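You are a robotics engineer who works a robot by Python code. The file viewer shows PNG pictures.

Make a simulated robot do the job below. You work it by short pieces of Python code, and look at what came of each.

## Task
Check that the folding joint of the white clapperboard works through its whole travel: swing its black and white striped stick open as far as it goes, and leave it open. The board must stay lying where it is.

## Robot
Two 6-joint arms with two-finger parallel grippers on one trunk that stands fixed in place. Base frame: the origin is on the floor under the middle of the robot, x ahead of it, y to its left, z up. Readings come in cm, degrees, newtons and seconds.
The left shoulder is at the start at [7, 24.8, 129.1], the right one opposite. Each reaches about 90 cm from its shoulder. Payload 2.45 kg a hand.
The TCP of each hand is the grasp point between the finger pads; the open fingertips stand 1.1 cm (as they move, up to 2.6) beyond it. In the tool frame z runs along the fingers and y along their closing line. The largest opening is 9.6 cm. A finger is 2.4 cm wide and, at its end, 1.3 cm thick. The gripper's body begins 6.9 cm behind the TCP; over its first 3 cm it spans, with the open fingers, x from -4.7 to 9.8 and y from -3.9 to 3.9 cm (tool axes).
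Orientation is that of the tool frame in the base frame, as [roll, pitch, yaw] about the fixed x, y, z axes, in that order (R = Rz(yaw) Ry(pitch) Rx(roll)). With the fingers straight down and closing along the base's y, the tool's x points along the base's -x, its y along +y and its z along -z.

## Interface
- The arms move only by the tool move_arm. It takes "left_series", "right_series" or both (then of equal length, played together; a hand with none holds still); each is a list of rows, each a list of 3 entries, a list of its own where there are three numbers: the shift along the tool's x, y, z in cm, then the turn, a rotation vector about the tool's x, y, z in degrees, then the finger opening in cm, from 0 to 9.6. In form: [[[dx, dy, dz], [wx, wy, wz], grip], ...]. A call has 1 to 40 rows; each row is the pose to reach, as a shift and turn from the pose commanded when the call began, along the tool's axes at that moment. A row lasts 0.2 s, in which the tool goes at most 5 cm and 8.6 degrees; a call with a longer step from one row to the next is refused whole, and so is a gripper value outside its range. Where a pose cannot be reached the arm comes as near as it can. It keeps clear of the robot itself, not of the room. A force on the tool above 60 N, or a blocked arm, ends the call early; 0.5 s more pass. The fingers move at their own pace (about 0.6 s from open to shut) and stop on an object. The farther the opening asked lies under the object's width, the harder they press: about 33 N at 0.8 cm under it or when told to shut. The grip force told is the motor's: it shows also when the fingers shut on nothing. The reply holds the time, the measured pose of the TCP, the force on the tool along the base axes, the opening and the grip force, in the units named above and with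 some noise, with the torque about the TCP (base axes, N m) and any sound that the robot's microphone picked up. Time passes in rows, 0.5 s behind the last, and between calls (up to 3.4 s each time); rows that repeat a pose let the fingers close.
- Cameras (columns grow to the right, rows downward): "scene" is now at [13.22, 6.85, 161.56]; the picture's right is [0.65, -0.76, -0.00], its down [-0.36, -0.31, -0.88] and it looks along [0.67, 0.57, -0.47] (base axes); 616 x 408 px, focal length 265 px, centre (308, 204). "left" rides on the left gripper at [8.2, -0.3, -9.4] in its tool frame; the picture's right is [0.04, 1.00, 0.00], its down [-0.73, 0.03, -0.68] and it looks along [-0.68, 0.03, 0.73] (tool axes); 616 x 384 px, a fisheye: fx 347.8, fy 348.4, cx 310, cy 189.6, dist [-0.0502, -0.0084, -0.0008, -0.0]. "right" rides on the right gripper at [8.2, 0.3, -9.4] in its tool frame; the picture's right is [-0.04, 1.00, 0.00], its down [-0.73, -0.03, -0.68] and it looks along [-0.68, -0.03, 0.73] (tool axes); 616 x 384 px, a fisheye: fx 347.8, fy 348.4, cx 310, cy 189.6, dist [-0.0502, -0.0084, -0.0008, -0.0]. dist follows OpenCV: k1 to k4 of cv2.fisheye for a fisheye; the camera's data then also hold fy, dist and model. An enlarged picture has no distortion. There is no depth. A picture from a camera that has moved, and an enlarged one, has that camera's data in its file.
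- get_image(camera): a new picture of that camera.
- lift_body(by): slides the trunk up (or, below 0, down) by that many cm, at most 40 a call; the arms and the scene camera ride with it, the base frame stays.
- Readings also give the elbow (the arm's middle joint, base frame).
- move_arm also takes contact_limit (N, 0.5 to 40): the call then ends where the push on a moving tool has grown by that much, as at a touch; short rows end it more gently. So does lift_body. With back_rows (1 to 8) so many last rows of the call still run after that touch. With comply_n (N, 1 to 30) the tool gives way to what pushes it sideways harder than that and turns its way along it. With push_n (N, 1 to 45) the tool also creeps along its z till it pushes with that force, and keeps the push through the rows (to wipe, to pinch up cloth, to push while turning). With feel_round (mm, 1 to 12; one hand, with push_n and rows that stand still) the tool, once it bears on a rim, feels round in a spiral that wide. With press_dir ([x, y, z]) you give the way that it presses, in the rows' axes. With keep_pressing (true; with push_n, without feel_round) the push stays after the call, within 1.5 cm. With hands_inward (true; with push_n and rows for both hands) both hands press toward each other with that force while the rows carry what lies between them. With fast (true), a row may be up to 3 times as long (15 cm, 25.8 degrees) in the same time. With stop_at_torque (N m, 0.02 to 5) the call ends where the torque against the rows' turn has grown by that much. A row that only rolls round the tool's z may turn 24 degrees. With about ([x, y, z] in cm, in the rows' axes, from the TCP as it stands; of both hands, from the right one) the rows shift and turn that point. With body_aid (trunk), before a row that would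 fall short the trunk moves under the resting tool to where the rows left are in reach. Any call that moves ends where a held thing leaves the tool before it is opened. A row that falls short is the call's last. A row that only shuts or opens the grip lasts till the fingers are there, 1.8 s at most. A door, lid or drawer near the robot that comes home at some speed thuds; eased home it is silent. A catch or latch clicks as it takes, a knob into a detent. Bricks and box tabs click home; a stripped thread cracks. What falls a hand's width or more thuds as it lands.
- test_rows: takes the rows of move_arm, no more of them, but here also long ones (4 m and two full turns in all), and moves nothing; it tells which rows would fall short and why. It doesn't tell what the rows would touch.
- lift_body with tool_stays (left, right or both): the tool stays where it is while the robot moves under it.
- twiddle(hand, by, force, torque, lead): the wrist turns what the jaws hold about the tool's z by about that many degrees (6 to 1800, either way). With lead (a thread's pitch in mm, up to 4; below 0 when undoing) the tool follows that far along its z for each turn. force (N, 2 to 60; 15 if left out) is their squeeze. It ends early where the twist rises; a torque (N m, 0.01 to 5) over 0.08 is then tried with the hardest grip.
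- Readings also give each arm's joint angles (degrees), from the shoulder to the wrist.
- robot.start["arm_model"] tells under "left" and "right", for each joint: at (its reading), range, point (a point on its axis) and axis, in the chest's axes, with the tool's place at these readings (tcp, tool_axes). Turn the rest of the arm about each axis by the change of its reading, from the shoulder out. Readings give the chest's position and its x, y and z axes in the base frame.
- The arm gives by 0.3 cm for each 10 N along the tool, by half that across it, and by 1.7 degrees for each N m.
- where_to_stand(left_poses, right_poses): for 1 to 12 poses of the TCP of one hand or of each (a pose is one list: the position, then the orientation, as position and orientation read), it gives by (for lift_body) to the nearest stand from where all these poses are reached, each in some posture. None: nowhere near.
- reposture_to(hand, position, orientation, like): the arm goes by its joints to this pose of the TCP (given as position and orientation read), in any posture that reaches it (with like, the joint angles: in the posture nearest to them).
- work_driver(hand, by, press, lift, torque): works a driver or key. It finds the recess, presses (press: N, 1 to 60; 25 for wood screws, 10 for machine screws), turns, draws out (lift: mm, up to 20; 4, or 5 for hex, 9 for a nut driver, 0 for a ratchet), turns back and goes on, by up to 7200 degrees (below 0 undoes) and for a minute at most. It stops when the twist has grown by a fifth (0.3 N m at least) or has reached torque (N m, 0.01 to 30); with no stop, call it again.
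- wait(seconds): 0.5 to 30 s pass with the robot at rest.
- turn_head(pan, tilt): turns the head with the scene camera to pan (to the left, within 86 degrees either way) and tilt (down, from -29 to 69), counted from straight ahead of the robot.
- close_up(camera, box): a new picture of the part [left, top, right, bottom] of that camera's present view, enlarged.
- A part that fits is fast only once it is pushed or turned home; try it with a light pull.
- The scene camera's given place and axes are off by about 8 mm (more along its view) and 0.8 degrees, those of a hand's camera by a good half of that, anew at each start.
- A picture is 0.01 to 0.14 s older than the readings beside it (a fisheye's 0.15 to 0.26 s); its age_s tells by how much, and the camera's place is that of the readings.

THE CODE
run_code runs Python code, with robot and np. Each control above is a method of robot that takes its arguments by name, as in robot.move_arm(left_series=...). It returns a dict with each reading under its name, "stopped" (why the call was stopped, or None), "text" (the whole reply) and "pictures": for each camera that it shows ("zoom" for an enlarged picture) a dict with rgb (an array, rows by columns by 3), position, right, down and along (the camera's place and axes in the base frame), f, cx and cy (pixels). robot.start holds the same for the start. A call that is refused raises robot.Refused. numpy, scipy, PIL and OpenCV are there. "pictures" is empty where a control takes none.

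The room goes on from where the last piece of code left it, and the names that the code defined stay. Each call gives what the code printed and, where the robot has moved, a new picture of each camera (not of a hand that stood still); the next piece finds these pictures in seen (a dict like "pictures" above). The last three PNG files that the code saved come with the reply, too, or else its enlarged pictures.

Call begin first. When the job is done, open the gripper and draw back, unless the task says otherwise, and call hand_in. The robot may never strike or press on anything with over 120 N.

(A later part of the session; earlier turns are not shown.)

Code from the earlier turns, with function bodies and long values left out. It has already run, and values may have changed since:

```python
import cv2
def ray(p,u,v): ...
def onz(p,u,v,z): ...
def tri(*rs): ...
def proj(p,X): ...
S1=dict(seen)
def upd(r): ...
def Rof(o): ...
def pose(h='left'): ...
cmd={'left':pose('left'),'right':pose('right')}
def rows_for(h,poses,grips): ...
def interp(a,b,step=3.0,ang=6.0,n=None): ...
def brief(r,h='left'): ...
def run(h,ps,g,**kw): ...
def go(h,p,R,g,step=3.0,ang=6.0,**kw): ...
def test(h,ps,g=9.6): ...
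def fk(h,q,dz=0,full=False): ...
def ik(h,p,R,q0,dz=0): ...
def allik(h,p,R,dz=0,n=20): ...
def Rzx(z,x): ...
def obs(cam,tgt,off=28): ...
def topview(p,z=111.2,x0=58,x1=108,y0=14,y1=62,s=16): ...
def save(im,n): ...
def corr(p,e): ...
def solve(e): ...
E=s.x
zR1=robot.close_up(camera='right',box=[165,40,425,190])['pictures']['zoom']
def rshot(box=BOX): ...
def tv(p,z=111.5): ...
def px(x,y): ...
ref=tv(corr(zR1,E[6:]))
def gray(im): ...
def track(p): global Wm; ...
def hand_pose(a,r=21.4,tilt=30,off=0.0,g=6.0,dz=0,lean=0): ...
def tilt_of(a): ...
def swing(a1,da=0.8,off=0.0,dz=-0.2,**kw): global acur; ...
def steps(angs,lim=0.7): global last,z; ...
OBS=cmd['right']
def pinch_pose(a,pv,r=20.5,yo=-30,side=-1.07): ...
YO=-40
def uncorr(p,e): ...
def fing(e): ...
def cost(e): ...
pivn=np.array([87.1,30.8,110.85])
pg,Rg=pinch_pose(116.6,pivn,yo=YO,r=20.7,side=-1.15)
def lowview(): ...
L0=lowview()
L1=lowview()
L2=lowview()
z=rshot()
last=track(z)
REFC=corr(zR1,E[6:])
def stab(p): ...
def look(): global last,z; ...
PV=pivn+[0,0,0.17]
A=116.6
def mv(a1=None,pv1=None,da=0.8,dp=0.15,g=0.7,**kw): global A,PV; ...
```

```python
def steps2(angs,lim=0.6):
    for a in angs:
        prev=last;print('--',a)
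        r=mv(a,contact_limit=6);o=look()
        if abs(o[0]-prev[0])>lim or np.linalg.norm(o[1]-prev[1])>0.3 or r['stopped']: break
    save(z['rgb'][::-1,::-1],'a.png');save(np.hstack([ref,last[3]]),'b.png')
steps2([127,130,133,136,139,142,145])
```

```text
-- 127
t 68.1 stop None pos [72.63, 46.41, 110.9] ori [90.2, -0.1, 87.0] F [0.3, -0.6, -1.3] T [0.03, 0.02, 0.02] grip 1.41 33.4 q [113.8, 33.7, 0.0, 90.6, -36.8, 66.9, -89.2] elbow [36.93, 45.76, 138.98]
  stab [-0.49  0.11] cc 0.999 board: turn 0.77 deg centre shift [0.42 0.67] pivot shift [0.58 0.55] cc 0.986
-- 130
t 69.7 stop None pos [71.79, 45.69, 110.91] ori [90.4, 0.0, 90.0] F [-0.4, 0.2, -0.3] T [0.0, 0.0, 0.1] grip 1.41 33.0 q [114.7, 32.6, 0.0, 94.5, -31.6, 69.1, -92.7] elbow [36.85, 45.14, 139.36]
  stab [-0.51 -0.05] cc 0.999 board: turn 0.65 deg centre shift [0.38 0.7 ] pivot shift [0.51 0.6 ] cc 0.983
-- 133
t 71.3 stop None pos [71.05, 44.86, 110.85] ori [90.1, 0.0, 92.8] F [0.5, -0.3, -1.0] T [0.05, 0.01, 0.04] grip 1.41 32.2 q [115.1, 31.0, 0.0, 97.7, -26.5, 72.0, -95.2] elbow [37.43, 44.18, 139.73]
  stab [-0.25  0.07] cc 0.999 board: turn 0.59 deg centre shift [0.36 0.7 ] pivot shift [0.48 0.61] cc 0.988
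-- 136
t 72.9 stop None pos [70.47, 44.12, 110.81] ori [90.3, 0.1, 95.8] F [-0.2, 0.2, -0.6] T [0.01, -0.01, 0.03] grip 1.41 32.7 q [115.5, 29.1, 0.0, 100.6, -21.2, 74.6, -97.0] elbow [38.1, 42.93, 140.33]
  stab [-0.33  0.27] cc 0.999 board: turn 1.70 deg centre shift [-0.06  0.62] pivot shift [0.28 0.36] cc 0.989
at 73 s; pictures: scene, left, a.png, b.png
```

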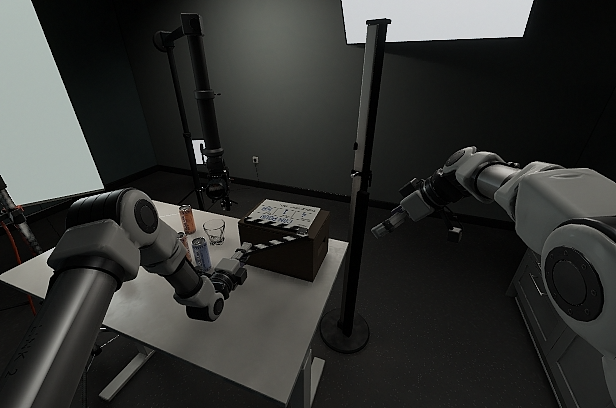

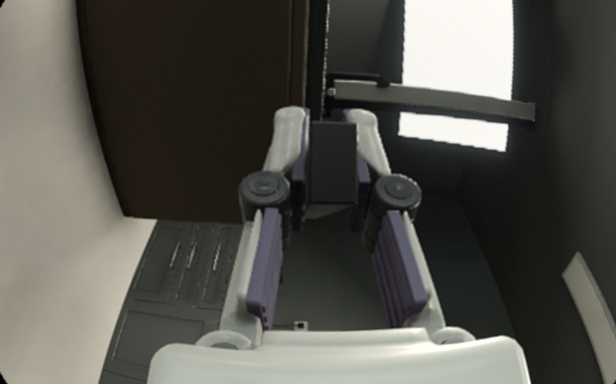

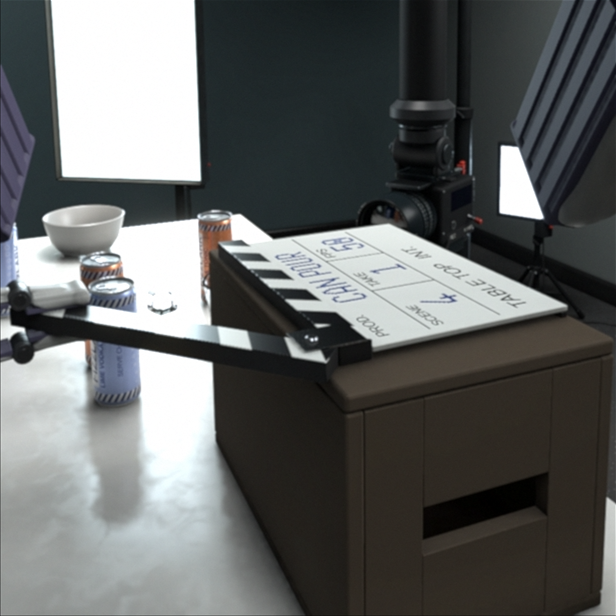

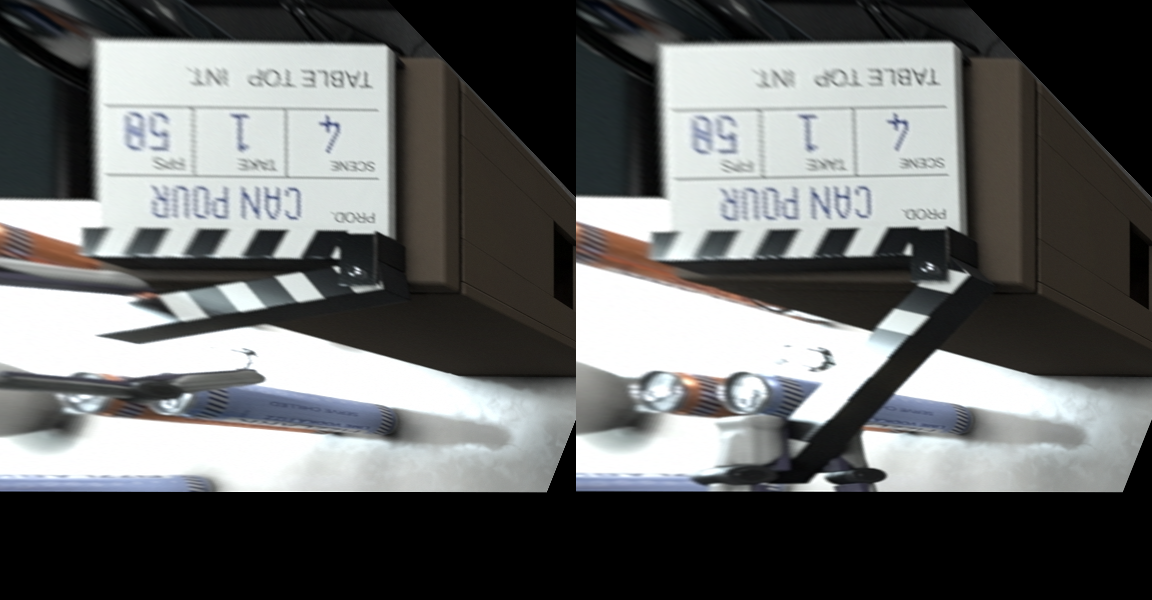

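```python
def sshot(): return robot.close_up(camera='scene',box=[228,190,336,262])['pictures']['zoom']
sA=sshot();hA=rshot([250,65,320,120])
r=mv(138,da=0.5,contact_limit=6);look()
sB=sshot();hB=rshot([250,65,320,120])
save(np.hstack([topview(s_,111.0,x0=64,x1=108,y0=22,y1=60,s=16) for s_ in (sA,sB)]),'a.png')
save(np.hstack([hA['rgb'][::-1,::-1],hB['rgb'][::-1,::-1]]),'b.png')
save(sB['rgb'],'c.png')
```

```text
t 74.5 stop None pos [69.81, 43.57, 110.73] ori [90.2, 0.1, 98.1] F [0.8, -0.4, -0.8] T [-0.01, -0.03, 0.02] grip 1.41 32.9 q [115.5, 27.4, 0.0, 102.4, -17.2, 76.8, -97.8] elbow [38.66, 42.21, 140.51]
  stab [-0.43  0.15] cc 0.999 board: turn 2.67 deg centre shift [-0.53  0.52] pivot shift [0.01 0.13] cc 0.990
at 75 s; pictures: scene, left, a.png, b.png, c.png
```

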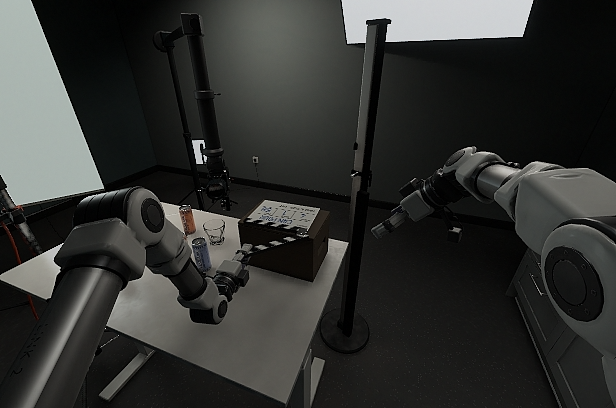

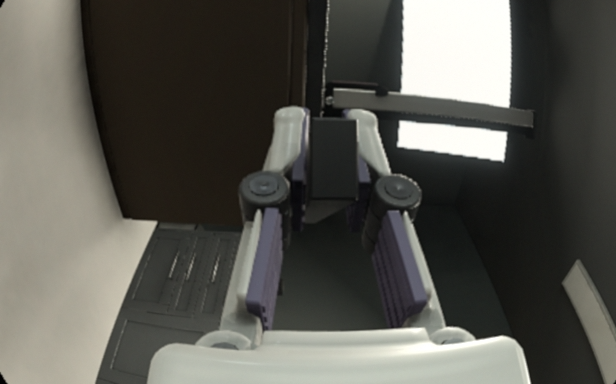

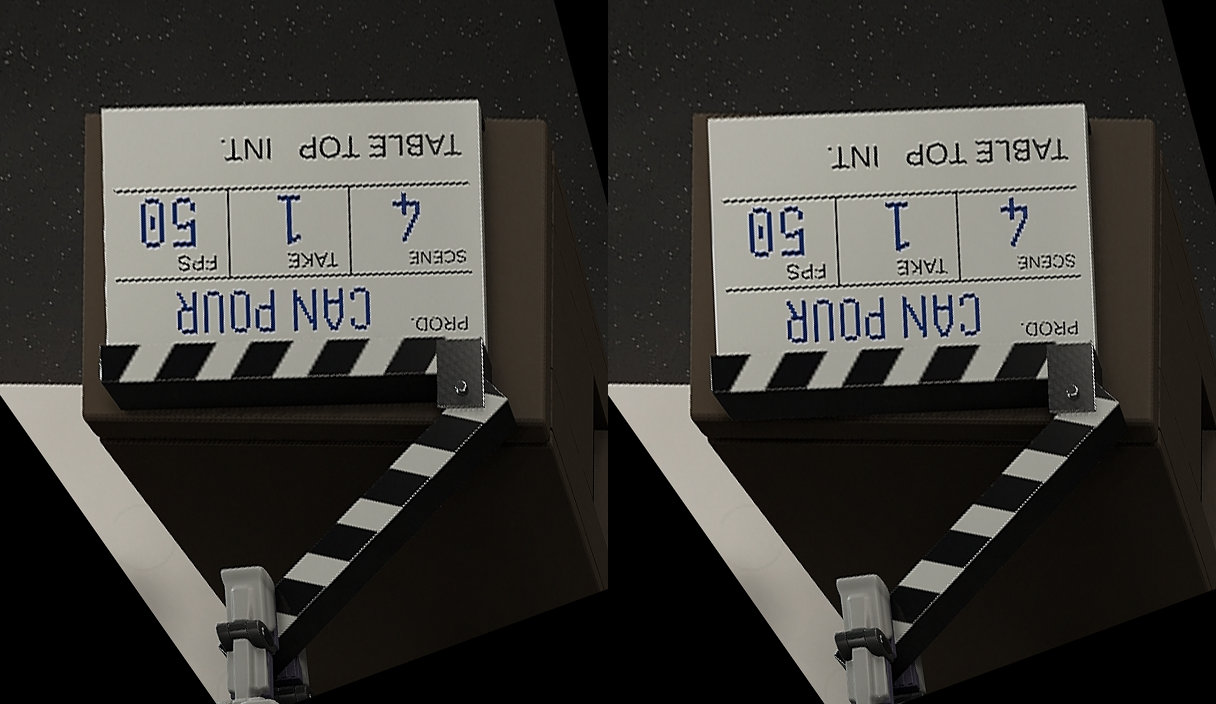

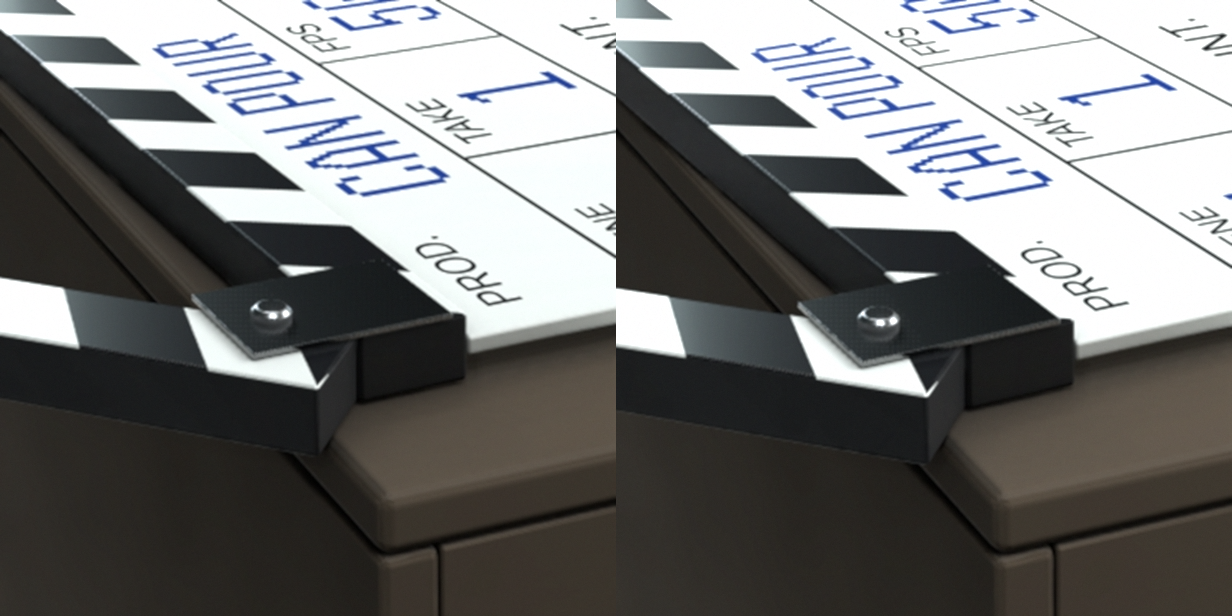

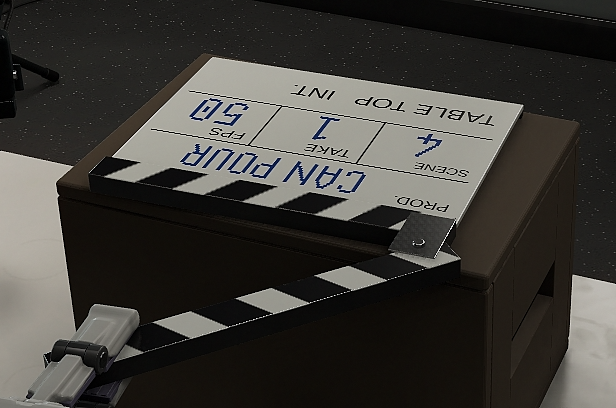

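```python
from scipy.ndimage import map_coordinates
def TV(s_): return topview(s_,111.0,x0=64,x1=108,y0=22,y1=60,s=16)
def reg(a,b,mask):
    W=np.eye(2,3,dtype='f4')
    # b is the template; the mask is on the input image a
    cc,W=cv2.findTransformECC(gray(b),gray(a),W,cv2.MOTION_EUCLIDEAN,(3,300,1e-7),mask,5)
    return np.degrees(np.arctan2(W[1,0],W[0,0])),cc
tA=TV(sA)
mB=np.zeros(tA.shape[:2],'u1');mB[120:375,120:430]=1
mS=np.zeros_like(mB);cv2.fillPoly(mS,[np.array([[425,425],[470,455],[330,605],[285,570]])],1)
def rel(s_):
    t=TV(s_);b,c1=reg(tA,t,mB);k,c2=reg(tA,t,mS)
    print('vs A: board %.2f stick %.2f opening change %.2f  (cc %.3f %.3f)'%(b,k,k-b,c1,c2));return k-b
rel(sA);rel(sB)
def edge_angle(t,p0,p1,sign):
    g=gray(t);p0=np.array(p0,float);p1=np.array(p1,float);d=(p1-p0)/np.linalg.norm(p1-p0);n=np.array([-d[1],d[0]]);pts=[]
    for s in np.linspace(0,1,250):
        c=p0+(p1-p0)*s;o=np.arange(-9,9,.25);v=map_coordinates(g,[c[1]+o*n[1],c[0]+o*n[0]],order=1);dv=np.gradient(v)*sign;i=dv.argmax()
        if dv[i]>4.5: pts.append(c+o[i]*n)
    pts=np.array(pts,'f4');l=cv2.fitLine(pts,cv2.DIST_HUBER,0.7,.001,.001).ravel()
    return -np.degrees(np.arctan(l[1]/l[0])),len(pts)
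for nm,t,e in [('A',tA,[(500,402),(290,628),(115,108),(470,100)]),('B',TV(sB),[(503,408),(290,645),(115,118),(470,104)])]:
    print(nm,edge_angle(t,e[0],e[1],1),edge_angle(t,e[2],e[3],1))
```

```text
vs A: board 0.00 stick -0.00 opening change -0.00  (cc 1.000 1.000)
vs A: board 0.98 stick 1.02 opening change 0.05  (cc 0.998 1.000)
A (np.float32(46.111305), 170) (np.float32(1.3599926), 250)
B (np.float32(47.18547), 177) (np.float32(2.2757893), 250)
at 75 s; pictures: none, as the robot has not moved
```

```python
pc,Rc=cmd['left']
run('left',[(pc-[0,0,0.03],Rc)]*8,[1.0,1.3,1.6,2.0,2.5,3.0,3.5,4.0])
look();rel(sshot())
go('left',pc-9*Rc.apply([0,0,1]),Rc,4.0,step=1.0)
look();sC=sshot();rel(sC)
save(z['rgb'][::-1,::-1],'a.png');save(np.hstack([ref,last[3]]),'b.png');save(sC['rgb'],'c.png')
```

```text
t 77.5 stop None pos [69.83, 43.55, 110.9] ori [90.1, -0.3, 98.1] F [-0.6, -0.1, 0.6] T [-0.02, 0.0, 0.03] grip 3.96 0.1 q [115.6, 27.5, 0.0, 102.4, -17.2, 76.5, -98.1] elbow [38.36, 42.13, 140.58]
  stab [-0.37  0.15] cc 0.999 board: turn 2.97 deg centre shift [-0.51  0.46] pivot shift [0.1  0.03] cc 0.994
vs A: board 1.26 stick 1.04 opening change -0.22  (cc 0.995 1.000)
t 80.7 stop None pos [61.03, 42.34, 110.79] ori [90.1, -0.3, 98.1] F [0.1, 0.0, 0.2] T [0.01, -0.05, 0.01] grip 3.96 0.0 q [118.7, 35.3, 0.0, 119.5, -22.9, 88.6, -107.2] elbow [35.53, 46.92, 140.94]
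  stab [-0.35  0.24] cc 0.999 board: turn 2.99 deg centre shift [-0.51  0.45] pivot shift [0.1  0.01] cc 0.995
vs A: board 1.26 stick 1.04 opening change -0.21  (cc 0.995 1.000)
at 81 s; pictures: scene, left, a.png, b.png, c.png
```

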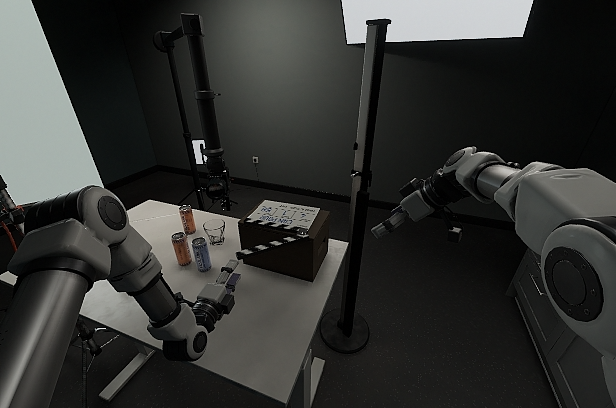

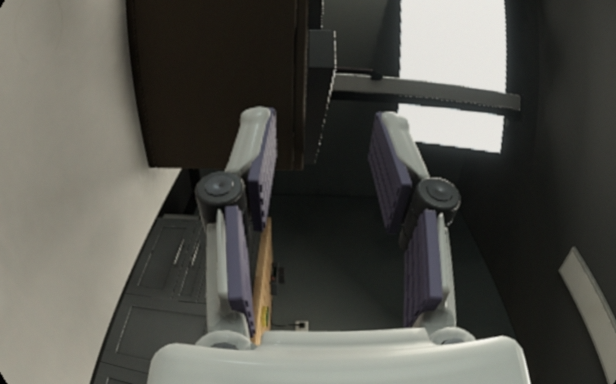

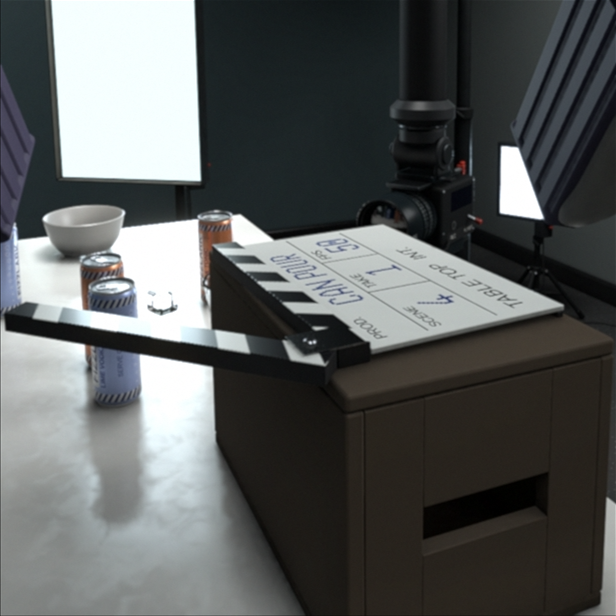

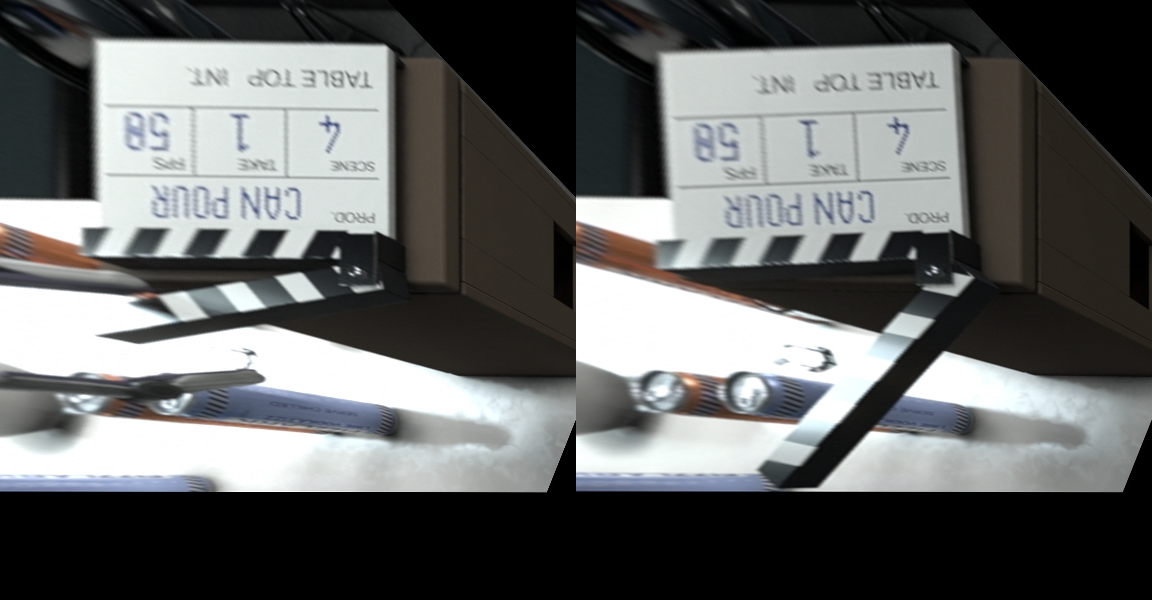

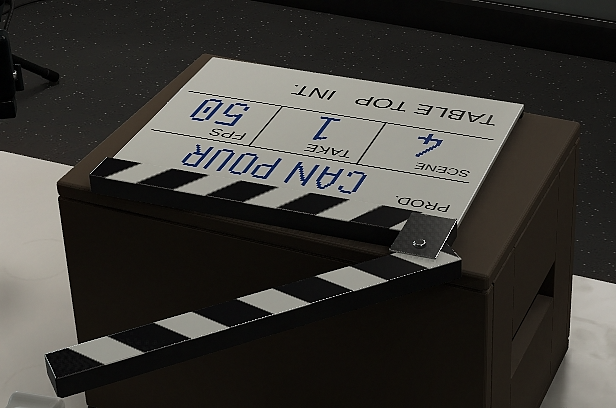

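```python
def push_pose(x,y=52.3,zc=110.8,yaw=-10,pit=25):
    y_,t=np.radians(yaw),np.radians(pit)
    zt=np.array([np.cos(y_)*np.cos(t),np.sin(y_)*np.cos(t),-np.sin(t)])
    R=Rzx(zt,[-np.sin(y_),np.cos(y_),0]);yu=R.apply([0,1,0]);yu=yu*np.sign(yu[2])
    return np.array([x,y,zc])-2.6*zt+0.55*yu,R
pc,Rc=cmd['left']
go('left',pc+[0,2,11],Rc,4.0,step=2.5)
p,R=push_pose(82.5);ph=p+[-5,1,8]
ps=interp(cmd['left'],(ph,R),step=2.5,ang=4)+interp((ph,R),(p,R),step=1.5)
t=test('left',ps+[push_pose(86.8)])
if 'every row' in t['text']:
    run('left',ps,0.0)
    look();sD=sshot()
    zK=rshot([310,90,390,150])
    save(zK['rgb'][::-1,::-1],'a.png');save(sD['rgb'],'b.png')
```

```text
t 82.3 stop None pos [60.92, 44.32, 121.72] ori [90.2, -0.3, 98.1] F [-0.2, -0.5, 0.3] T [0.0, 0.02, 0.03] grip 3.96 0.1 q [142.1, 47.6, 0.0, 125.4, -22.2, 70.1, -120.9] elbow [25.16, 52.5, 147.16]
every row is in reach
t 86.2 stop None pos [80.4, 52.63, 112.32] ori [114.9, 0.0, 80.0] F [0.7, -0.1, 0.2] T [0.01, -0.01, 0.0] grip 0.0 26.4 q [113.0, 33.2, 0.0, 58.9, -87.7, 29.5, -34.8] elbow [36.99, 45.64, 138.58]
  stab [-0.32  0.36] cc 0.999 board: turn 2.96 deg centre shift [-0.5   0.48] pivot shift [0.11 0.04] cc 0.995
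at 86 s; pictures: scene, left, a.png, b.png
```

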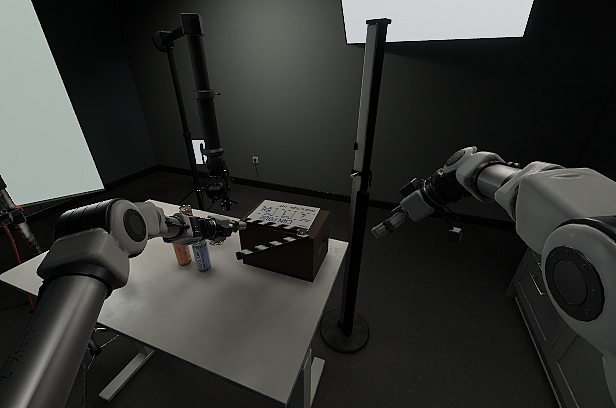

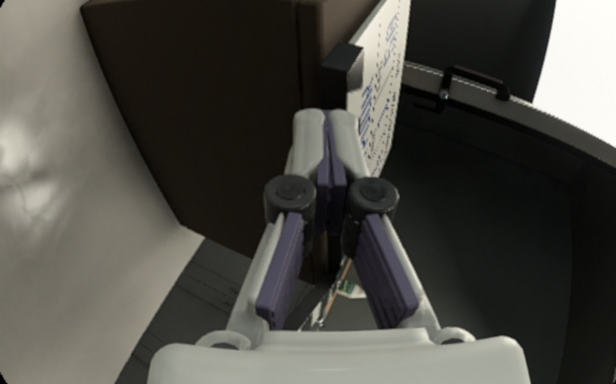

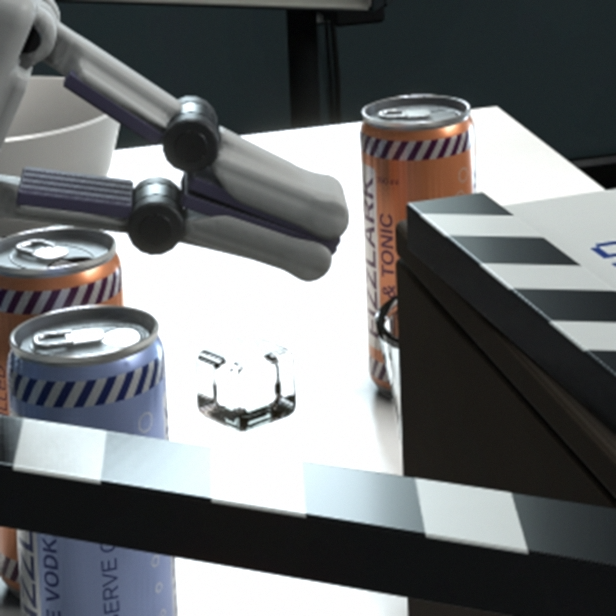

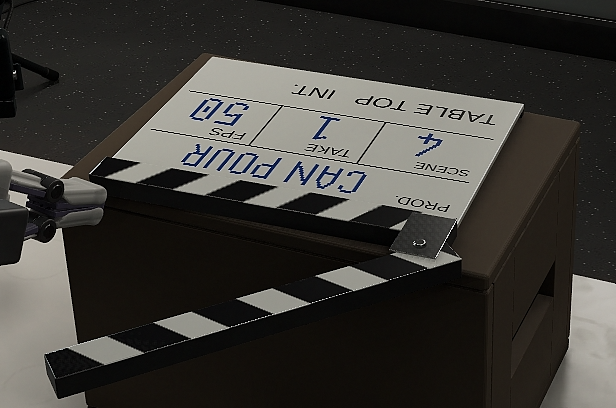

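```python
x=84.4
for i in range(9):
    p,R=push_pose(x)
    r=go('left',p,R,0.0,step=0.3 if i==0 else 0.1,contact_limit=5)
    o=look()
    if o[0]<0.25 or r['stopped'] or x>86.8: break
    x+=float(np.clip((o[0]-0.05)*0.38,0.1,0.4))
print(x);rel(sshot())
zK=rshot([310,90,390,150])
save(zK['rgb'][::-1,::-1],'a.png');save(np.hstack([ref,last[3]]),'b.png')
```

```text
t 88.0 stop None pos [82.39, 52.65, 112.39] ori [115.0, 0.0, 80.0] F [0.1, -0.4, -0.2] T [0.04, 0.02, -0.01] grip 0.0 26.4 q [109.2, 31.4, 0.0, 51.5, -92.4, 30.2, -26.4] elbow [38.33, 44.41, 136.97]
  stab [-0.71  0.22] cc 0.999 board: turn 2.97 deg centre shift [-0.51  0.46] pivot shift [0.1  0.02] cc 0.994
t 89.3 stop None pos [82.64, 52.74, 112.44] ori [114.9, 0.0, 80.0] F [0.1, -0.1, 0.2] T [0.0, -0.01, -0.03] grip 0.0 26.9 q [108.3, 31.0, 0.0, 49.8, -93.4, 30.3, -24.6] elbow [38.57, 44.25, 136.48]
  stab [-0.58  0.19] cc 0.999 board: turn 2.98 deg centre shift [-0.51  0.47] pivot shift [0.11 0.04] cc 0.995
t 90.6 stop None pos [83.24, 52.79, 112.49] ori [114.9, -0.1, 80.0] F [-0.6, 0.9, 1.4] T [0.03, 0.0, 0.02] grip 0.0 26.9 q [107.2, 30.6, 0.0, 47.7, -94.6, 30.5, -22.4] elbow [38.75, 43.84, 135.57]
  stab [-0.6   0.15] cc 0.999 board: turn 2.26 deg centre shift [-0.37  0.34] pivot shift [0.09 0.01] cc 0.994
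t 91.8 stop None pos [83.56, 52.65, 112.49] ori [114.9, -0.1, 80.0] F [-1.0, 0.1, 2.1] T [0.04, -0.05, -0.04] grip 0.0 26.1 q [106.3, 30.2, 0.0, 45.9, -95.8, 30.8, -20.4] elbow [38.76, 43.69, 135.12]
  stab [-0.41  0.54] cc 0.998 board: turn 1.34 deg centre shift [-0.19  0.21] pivot shift [0.09 0.01] cc 0.994
t 93.2 stop None pos [84.02, 52.83, 112.51] ori [114.9, -0.1, 80.0] F [0.5, -0.5, 1.8] T [0.0, -0.04, -0.01] grip 0.0 26.3 q [105.1, 29.8, 0.0, 43.6, -97.2, 31.0, -17.9] elbow [39.38, 43.53, 134.52]
  stab [-0.63 -0.12] cc 0.998 board: turn -0.05 deg centre shift [ 0.08 -0.02] pivot shift [ 0.07 -0.01] cc 0.993
86.00000002384186
vs A: board -1.85 stick -1.73 opening change 0.12  (cc 0.992 1.000)
at 93 s; pictures: scene, left, a.png, b.png
```

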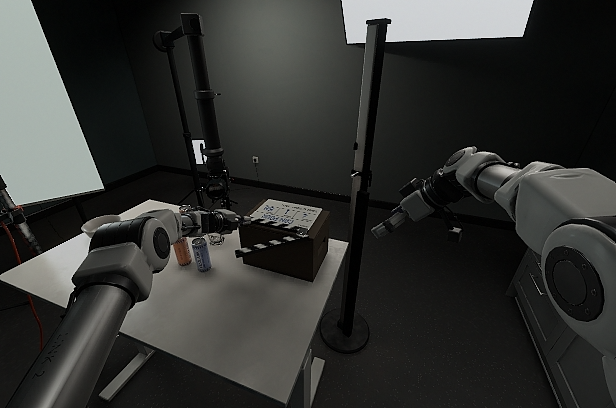

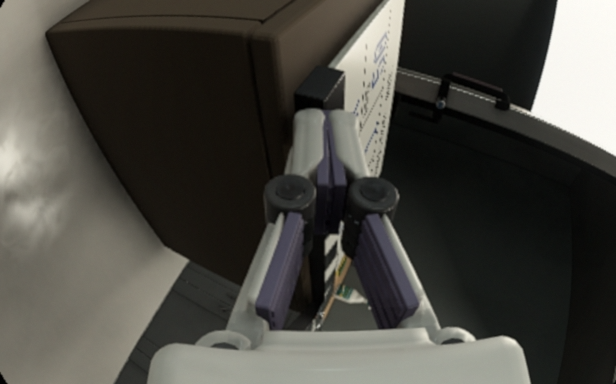

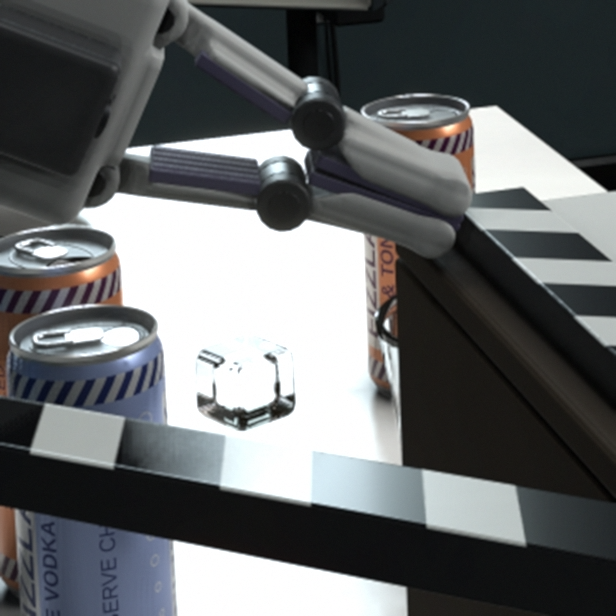

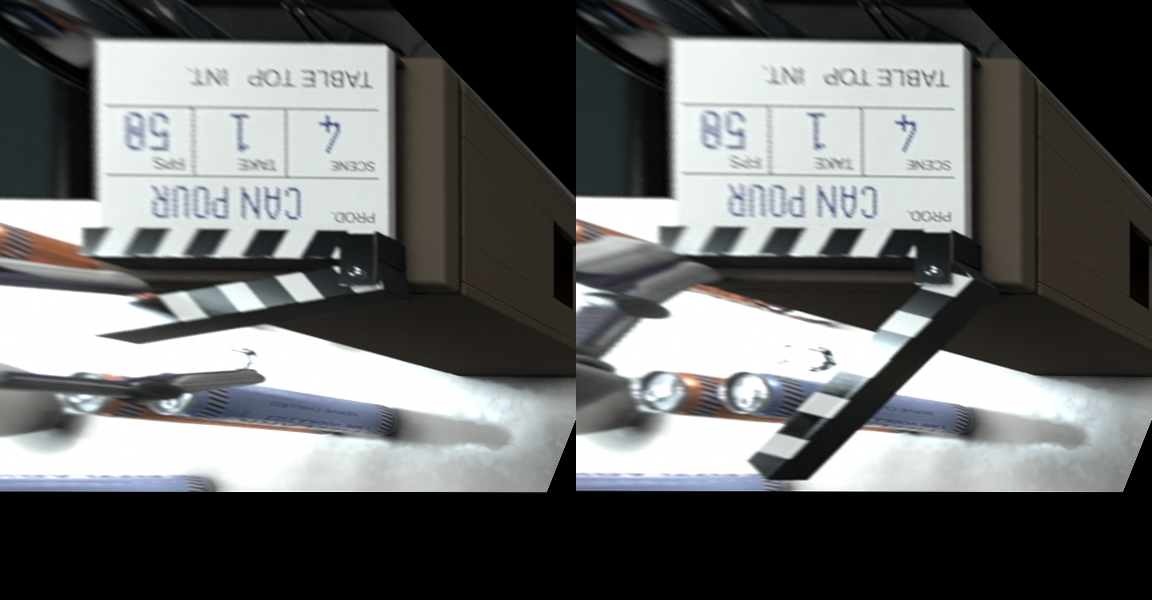

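```python
p,R=push_pose(82.5)
go('left',p,R,0.0,step=0.6)
look();rel(sshot())
PV=np.array([86.1,30.5,110.76]);A=135.0
pg,Rg=pinch_pose(A,PV,yo=YO,r=20.7,side=-1.15)
pb=pg-9*Rg.apply([0,0,1])
ph=p+[-5,1,9]
ps=interp(cmd['left'],(ph,R),step=2)+interp((ph,R),(pb+[0,1,11],Rg),step=2.5,ang=4)+interp((pb+[0,1,11],Rg),(pb,Rg),step=2)
t=test('left',ps)
if 'every row' in t['text']:
    run('left',ps,[0.0]*6+[4.0]*(len(ps)-6))
    go('left',pg-4*Rg.apply([0,0,1]),Rg,4.0,step=1.2)
    go('left',pg,Rg,4.0,step=0.6,contact_limit=3)
    go('left',pg,Rg,2.4)
    look();rel(sshot())
    zI=robot.close_up(camera='left',box=[240,80,410,250])['pictures']['zoom'];save(zI['rgb'],'a.png')
```

```text
t 94.8 stop None pos [80.41, 52.71, 112.35] ori [114.9, -0.1, 80.1] F [-0.1, 0.2, -0.6] T [0.0, 0.01, 0.0] grip 0.0 26.3 q [112.9, 33.1, 0.0, 58.7, -87.7, 29.5, -34.7] elbow [37.18, 45.25, 138.53]
  stab [0.15 0.6 ] cc 0.998 board: turn -0.11 deg centre shift [0.11 0.04] pivot shift [0.09 0.06] cc 0.994
vs A: board -1.86 stick -1.74 opening change 0.11  (cc 0.995 1.000)
every row is in reach
t 99.2 stop None pos [61.55, 43.6, 110.63] ori [89.9, 0.1, 94.8] F [0.4, -0.2, 0.8] T [0.02, 0.01, 0.02] grip 4.01 0.0 q [119.6, 39.6, 0.0, 116.8, -29.5, 83.7, -107.4] elbow [33.62, 48.76, 140.47]
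t 101.5 stop None pos [66.8, 44.13, 110.86] ori [90.0, 0.1, 94.8] F [-0.4, 0.2, 0.9] T [-0.01, 0.03, -0.01] grip 4.01 0.0 q [117.5, 33.6, 0.0, 107.6, -25.4, 78.5, -100.9] elbow [36.24, 45.39, 140.7]
t 103.7 stop None pos [70.81, 44.32, 110.61] ori [90.0, 0.0, 94.8] F [0.3, 0.2, 0.3] T [-0.02, 0.01, -0.02] grip 4.01 0.0 q [115.1, 29.6, 0.0, 99.3, -22.9, 73.7, -96.3] elbow [37.88, 43.32, 140.25]
t 104.3 stop None pos [70.83, 44.32, 110.61] ori [90.2, 0.2, 94.8] F [-0.2, 1.2, -0.4] T [0.0, -0.04, -0.01] grip 2.41 0.0 q [115.1, 29.6, 0.0, 99.3, -22.8, 73.6, -96.2] elbow [37.88, 43.32, 140.25]
  stab [-0.39  0.18] cc 0.998 board: turn -0.13 deg centre shift [0.12 0.02] pivot shift [0.09 0.04] cc 0.995
vs A: board -1.86 stick -1.75 opening change 0.11  (cc 0.995 1.000)
at 104 s; pictures: scene, left, a.png
```

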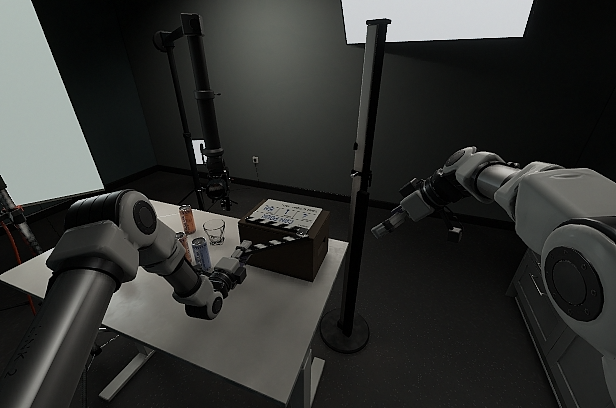

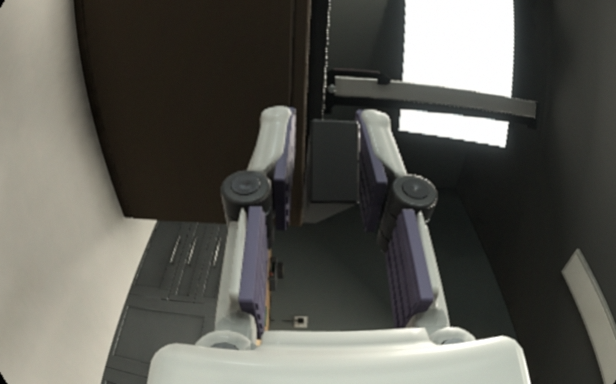

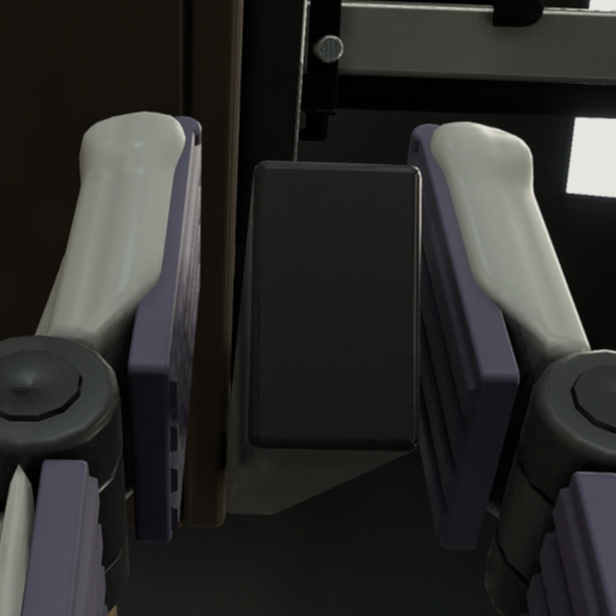

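```python
PV[2]=110.88
pg,Rg=pinch_pose(A,PV,yo=YO,r=20.7,side=-1.15)
run('left',[(pg,Rg)]*9,[2.4,2.0,1.6,1.3,1.0,0.7,0.7,0.7,0.7])
look();rel(sshot())
for a in [133,131,133,134.3,135.1,135.7]:
    print('--',a);r=mv(a,da=0.5,contact_limit=6);o=look();rel(sshot())
    if r['stopped'] or abs(o[0])>1.0: break
save(z['rgb'][::-1,::-1],'a.png')
```

```text
t 106.6 stop None pos [70.8, 44.45, 110.8] ori [90.0, 0.1, 95.0] F [-0.1, -0.5, -0.4] T [0.07, -0.11, 0.0] grip 1.37 33.3 q [115.1, 29.6, 0.0, 99.3, -22.8, 73.8, -96.2] elbow [37.88, 43.32, 140.25]
  stab [-0.44  0.11] cc 0.999 board: turn -0.27 deg centre shift [0.11 0.06] pivot shift [0.06 0.1 ] cc 0.986
vs A: board -2.00 stick -2.07 opening change -0.07  (cc 0.998 1.000)
-- 133
t 108.6 stop None pos [71.08, 44.88, 110.76] ori [90.1, 0.1, 93.1] F [-0.3, 0.5, 0.2] T [0.03, -0.01, -0.03] grip 1.37 32.5 q [114.9, 30.7, 0.0, 97.4, -25.9, 71.9, -95.0] elbow [37.64, 43.68, 139.75]
  stab [-0.36  0.18] cc 0.999 board: turn -0.44 deg centre shift [0.18 0.1 ] pivot shift [0.09 0.16] cc 0.985
vs A: board -2.15 stick -3.91 opening change -1.76  (cc 0.998 0.999)
-- 131
t 110.2 stop None pos [71.84, 45.33, 110.96] ori [90.2, 0.2, 91.2] F [0.2, 0.8, 0.0] T [-0.01, 0.01, 0.04] grip 1.37 33.0 q [114.8, 31.9, 0.0, 95.5, -29.5, 70.0, -93.4] elbow [37.39, 44.46, 139.72]
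  stab [-0.64  0.27] cc 0.999 board: turn -0.60 deg centre shift [0.21 0.16] pivot shift [0.09 0.25] cc 0.975
vs A: board -2.33 stick -5.88 opening change -3.55  (cc 0.995 0.999)
-- 133
t 111.8 stop None pos [71.16, 44.79, 110.98] ori [90.1, 0.1, 92.7] F [-0.4, 0.0, -0.5] T [-0.04, 0.16, -0.01] grip 1.37 32.5 q [115.2, 31.0, 0.0, 97.6, -26.5, 71.7, -95.0] elbow [37.44, 44.19, 140.01]
  stab [-0.37  0.1 ] cc 0.999 board: turn -0.57 deg centre shift [0.19 0.17] pivot shift [0.08 0.26] cc 0.971
vs A: board -2.34 stick -4.01 opening change -1.67  (cc 0.994 0.999)
-- 134.3
t 113.2 stop None pos [70.83, 44.57, 110.86] ori [90.0, 0.3, 94.2] F [0.3, 0.5, 0.0] T [0.02, 0.02, 0.03] grip 1.37 32.8 q [115.3, 30.1, 0.0, 98.9, -24.1, 73.0, -95.9] elbow [37.84, 43.94, 140.16]
  stab [-0.54 -0.02] cc 0.999 board: turn -0.46 deg centre shift [0.15 0.11] pivot shift [0.06 0.18] cc 0.977
vs A: board -2.24 stick -2.66 opening change -0.42  (cc 0.996 1.000)
-- 135.1
t 114.4 stop None pos [70.76, 44.32, 110.91] ori [90.2, 0.1, 95.1] F [-0.1, -0.6, 0.7] T [0.01, 0.0, -0.06] grip 1.37 32.9 q [115.5, 29.6, 0.0, 99.6, -22.6, 73.5, -96.4] elbow [38.0, 43.36, 140.29]
  stab [-0.61 -0.01] cc 0.999 board: turn -0.42 deg centre shift [0.13 0.14] pivot shift [0.04 0.2 ] cc 0.971
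vs A: board -2.20 stick -2.19 opening change 0.01  (cc 0.995 1.000)
-- 135.7
t 115.6 stop None pos [70.56, 44.13, 110.84] ori [90.0, 0.2, 95.5] F [-0.3, -0.8, 0.2] T [-0.03, 0.14, -0.01] grip 1.37 33.0 q [115.4, 29.2, 0.0, 100.2, -21.6, 74.4, -96.7] elbow [37.9, 42.91, 140.54]
  stab [-0.29  0.31] cc 0.999 board: turn -0.00 deg centre shift [-0.07  0.12] pivot shift [-0.07  0.12] cc 0.975
vs A: board -1.72 stick -1.90 opening change -0.18  (cc 0.996 1.000)
at 116 s; pictures: scene, left, a.png
```

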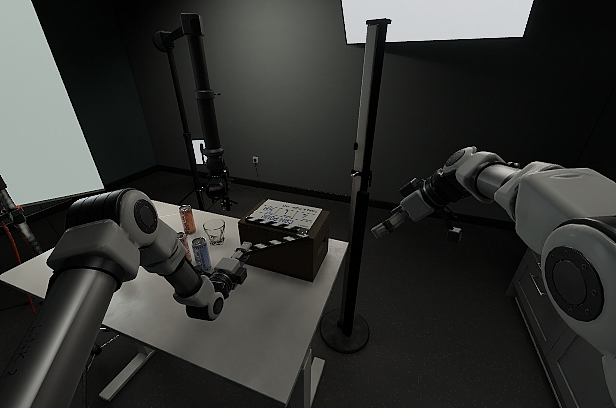

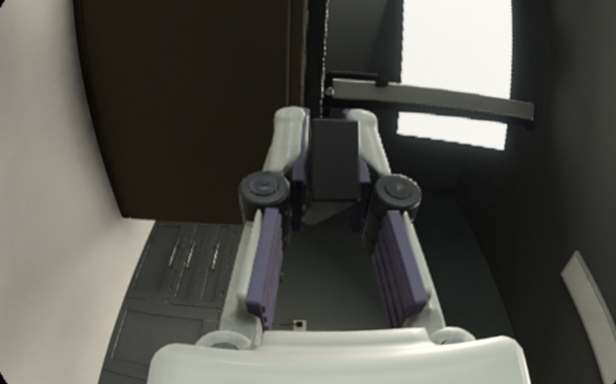

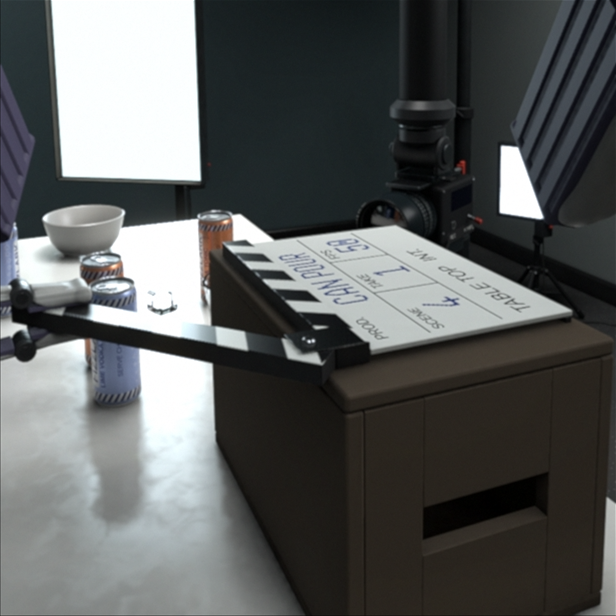

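```python
pc,Rc=cmd['left']
run('left',[(pc-[0,0,0.05],Rc)]*8,[1.0,1.3,1.6,2.0,2.5,3.0,3.5,4.0])
go('left',pc-9*Rc.apply([0,0,1]),Rc,4.0,step=1.0)
look();rel(sshot())
p,R=cmd['left']
go('left',p+[-4,6,12],R,9.6,step=2.0)
upd(robot.wait(seconds=5))
look();sF=sshot();rel(sF)
tF=TV(sF)
print(edge_angle(tF,(503,405),(280,632),1),edge_angle(tF,(115,102),(470,104),1))
save(tF,'a.png');save(np.hstack([ref,last[3]]),'b.png')
save(np.hstack([S1['scene']['rgb'][150:330,60:380],robot.get_image(camera='scene')['pictures']['scene']['rgb'][150:330,60:380]]).repeat(2,0).repeat(2,1),'c.png')
```

```text
t 118.4 stop None pos [70.56, 44.17, 110.8] ori [90.1, 0.0, 95.7] F [0.1, -0.2, 0.0] T [0.01, 0.05, 0.01] grip 3.98 0.1 q [115.3, 29.2, 0.0, 100.1, -21.7, 74.3, -96.8] elbow [37.9, 42.91, 140.54]
t 120.9 stop None pos [61.61, 43.22, 110.96] ori [90.1, 0.0, 95.7] F [0.1, 0.6, 0.2] T [0.03, 0.03, -0.01] grip 3.98 0.0 q [119.8, 38.7, 0.0, 117.5, -27.9, 84.4, -107.6] elbow [34.11, 48.27, 141.34]
  stab [0.41 0.58] cc 0.999 board: turn 0.39 deg centre shift [-0.11 -0.03] pivot shift [-0.03 -0.08] cc 0.994
vs A: board -1.36 stick -1.51 opening change -0.16  (cc 0.995 1.000)
t 123.0 stop None pos [57.77, 49.07, 122.89] ori [90.2, 0.1, 95.8] F [0.3, -0.2, 0.2] T [0.04, -0.02, 0.01] grip 9.6 0.0 q [165.9, 85.8, 0.0, 125.6, -19.7, 44.5, -159.9] elbow [10.44, 62.29, 131.04]
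  stab [0.22 1.04] cc 0.999 board: turn 0.34 deg centre shift [-0.09  0.  ] pivot shift [-0.02 -0.05] cc 0.993
vs A: board -1.35 stick -1.51 opening change -0.16  (cc 0.995 1.000)
(np.float32(44.554817), 181) (np.float32(-0.0034831036), 250)
at 128 s; pictures: scene, left, a.png, b.png, c.png
```

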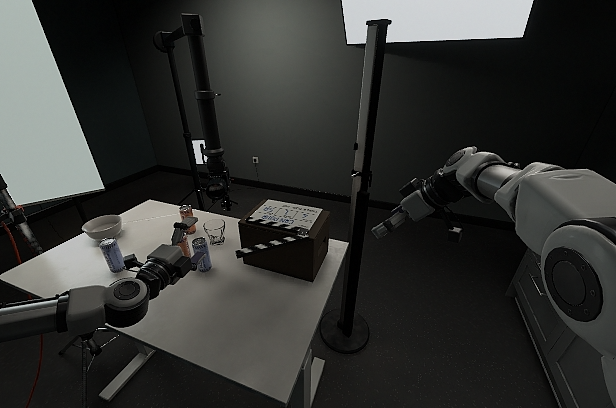

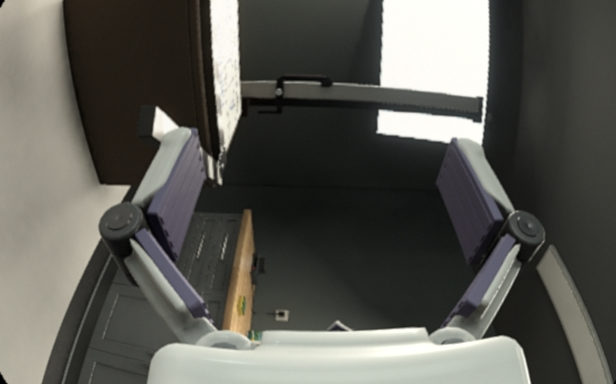

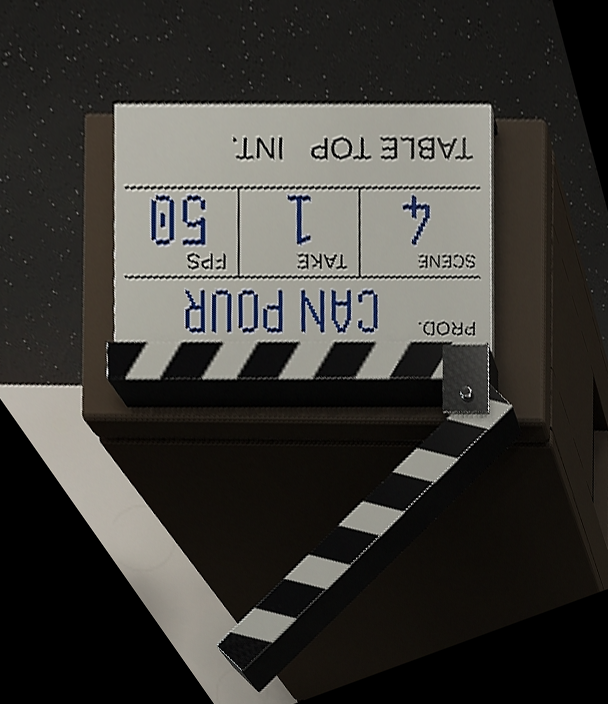

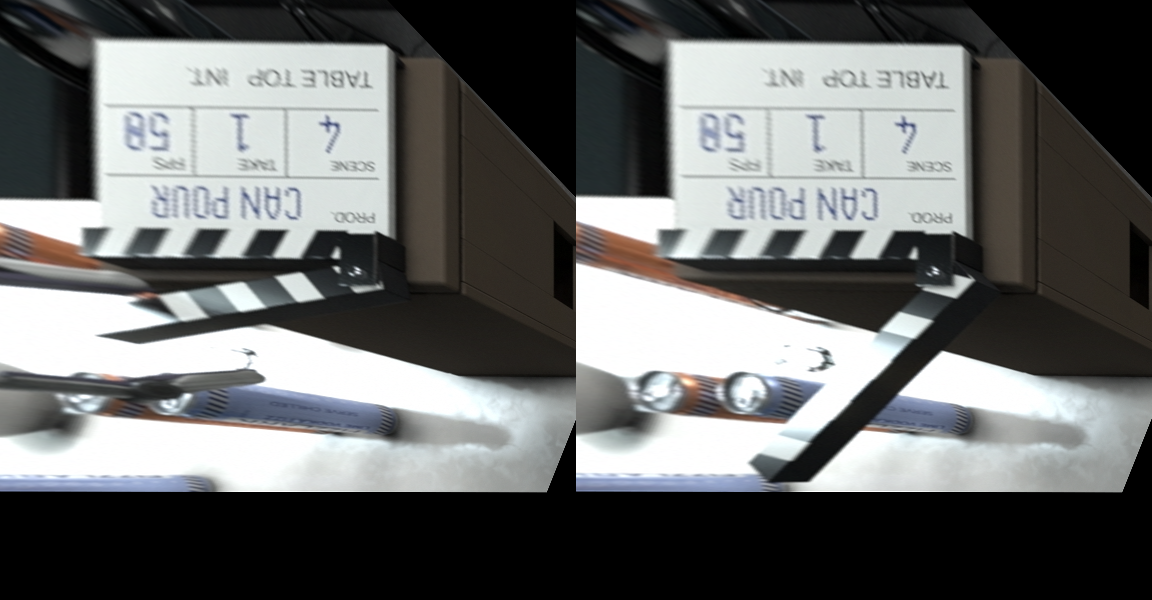

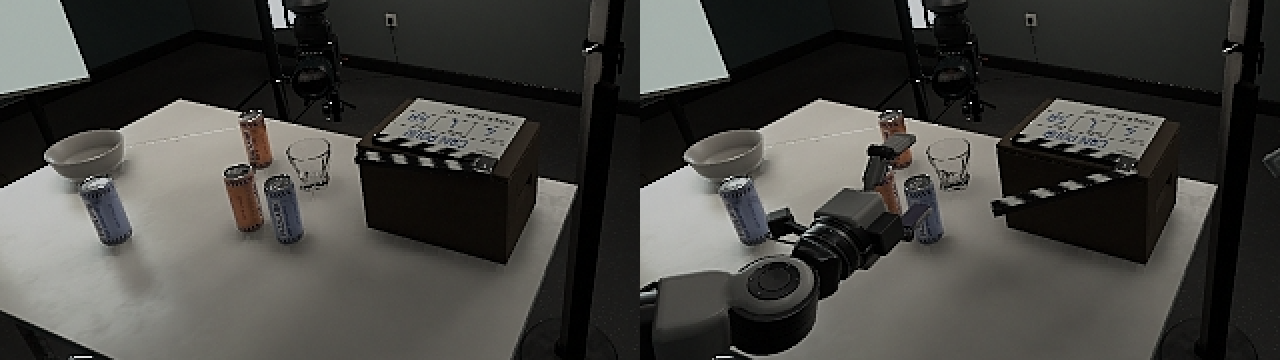

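Request:
hand_in()

```text
Handed in.
```

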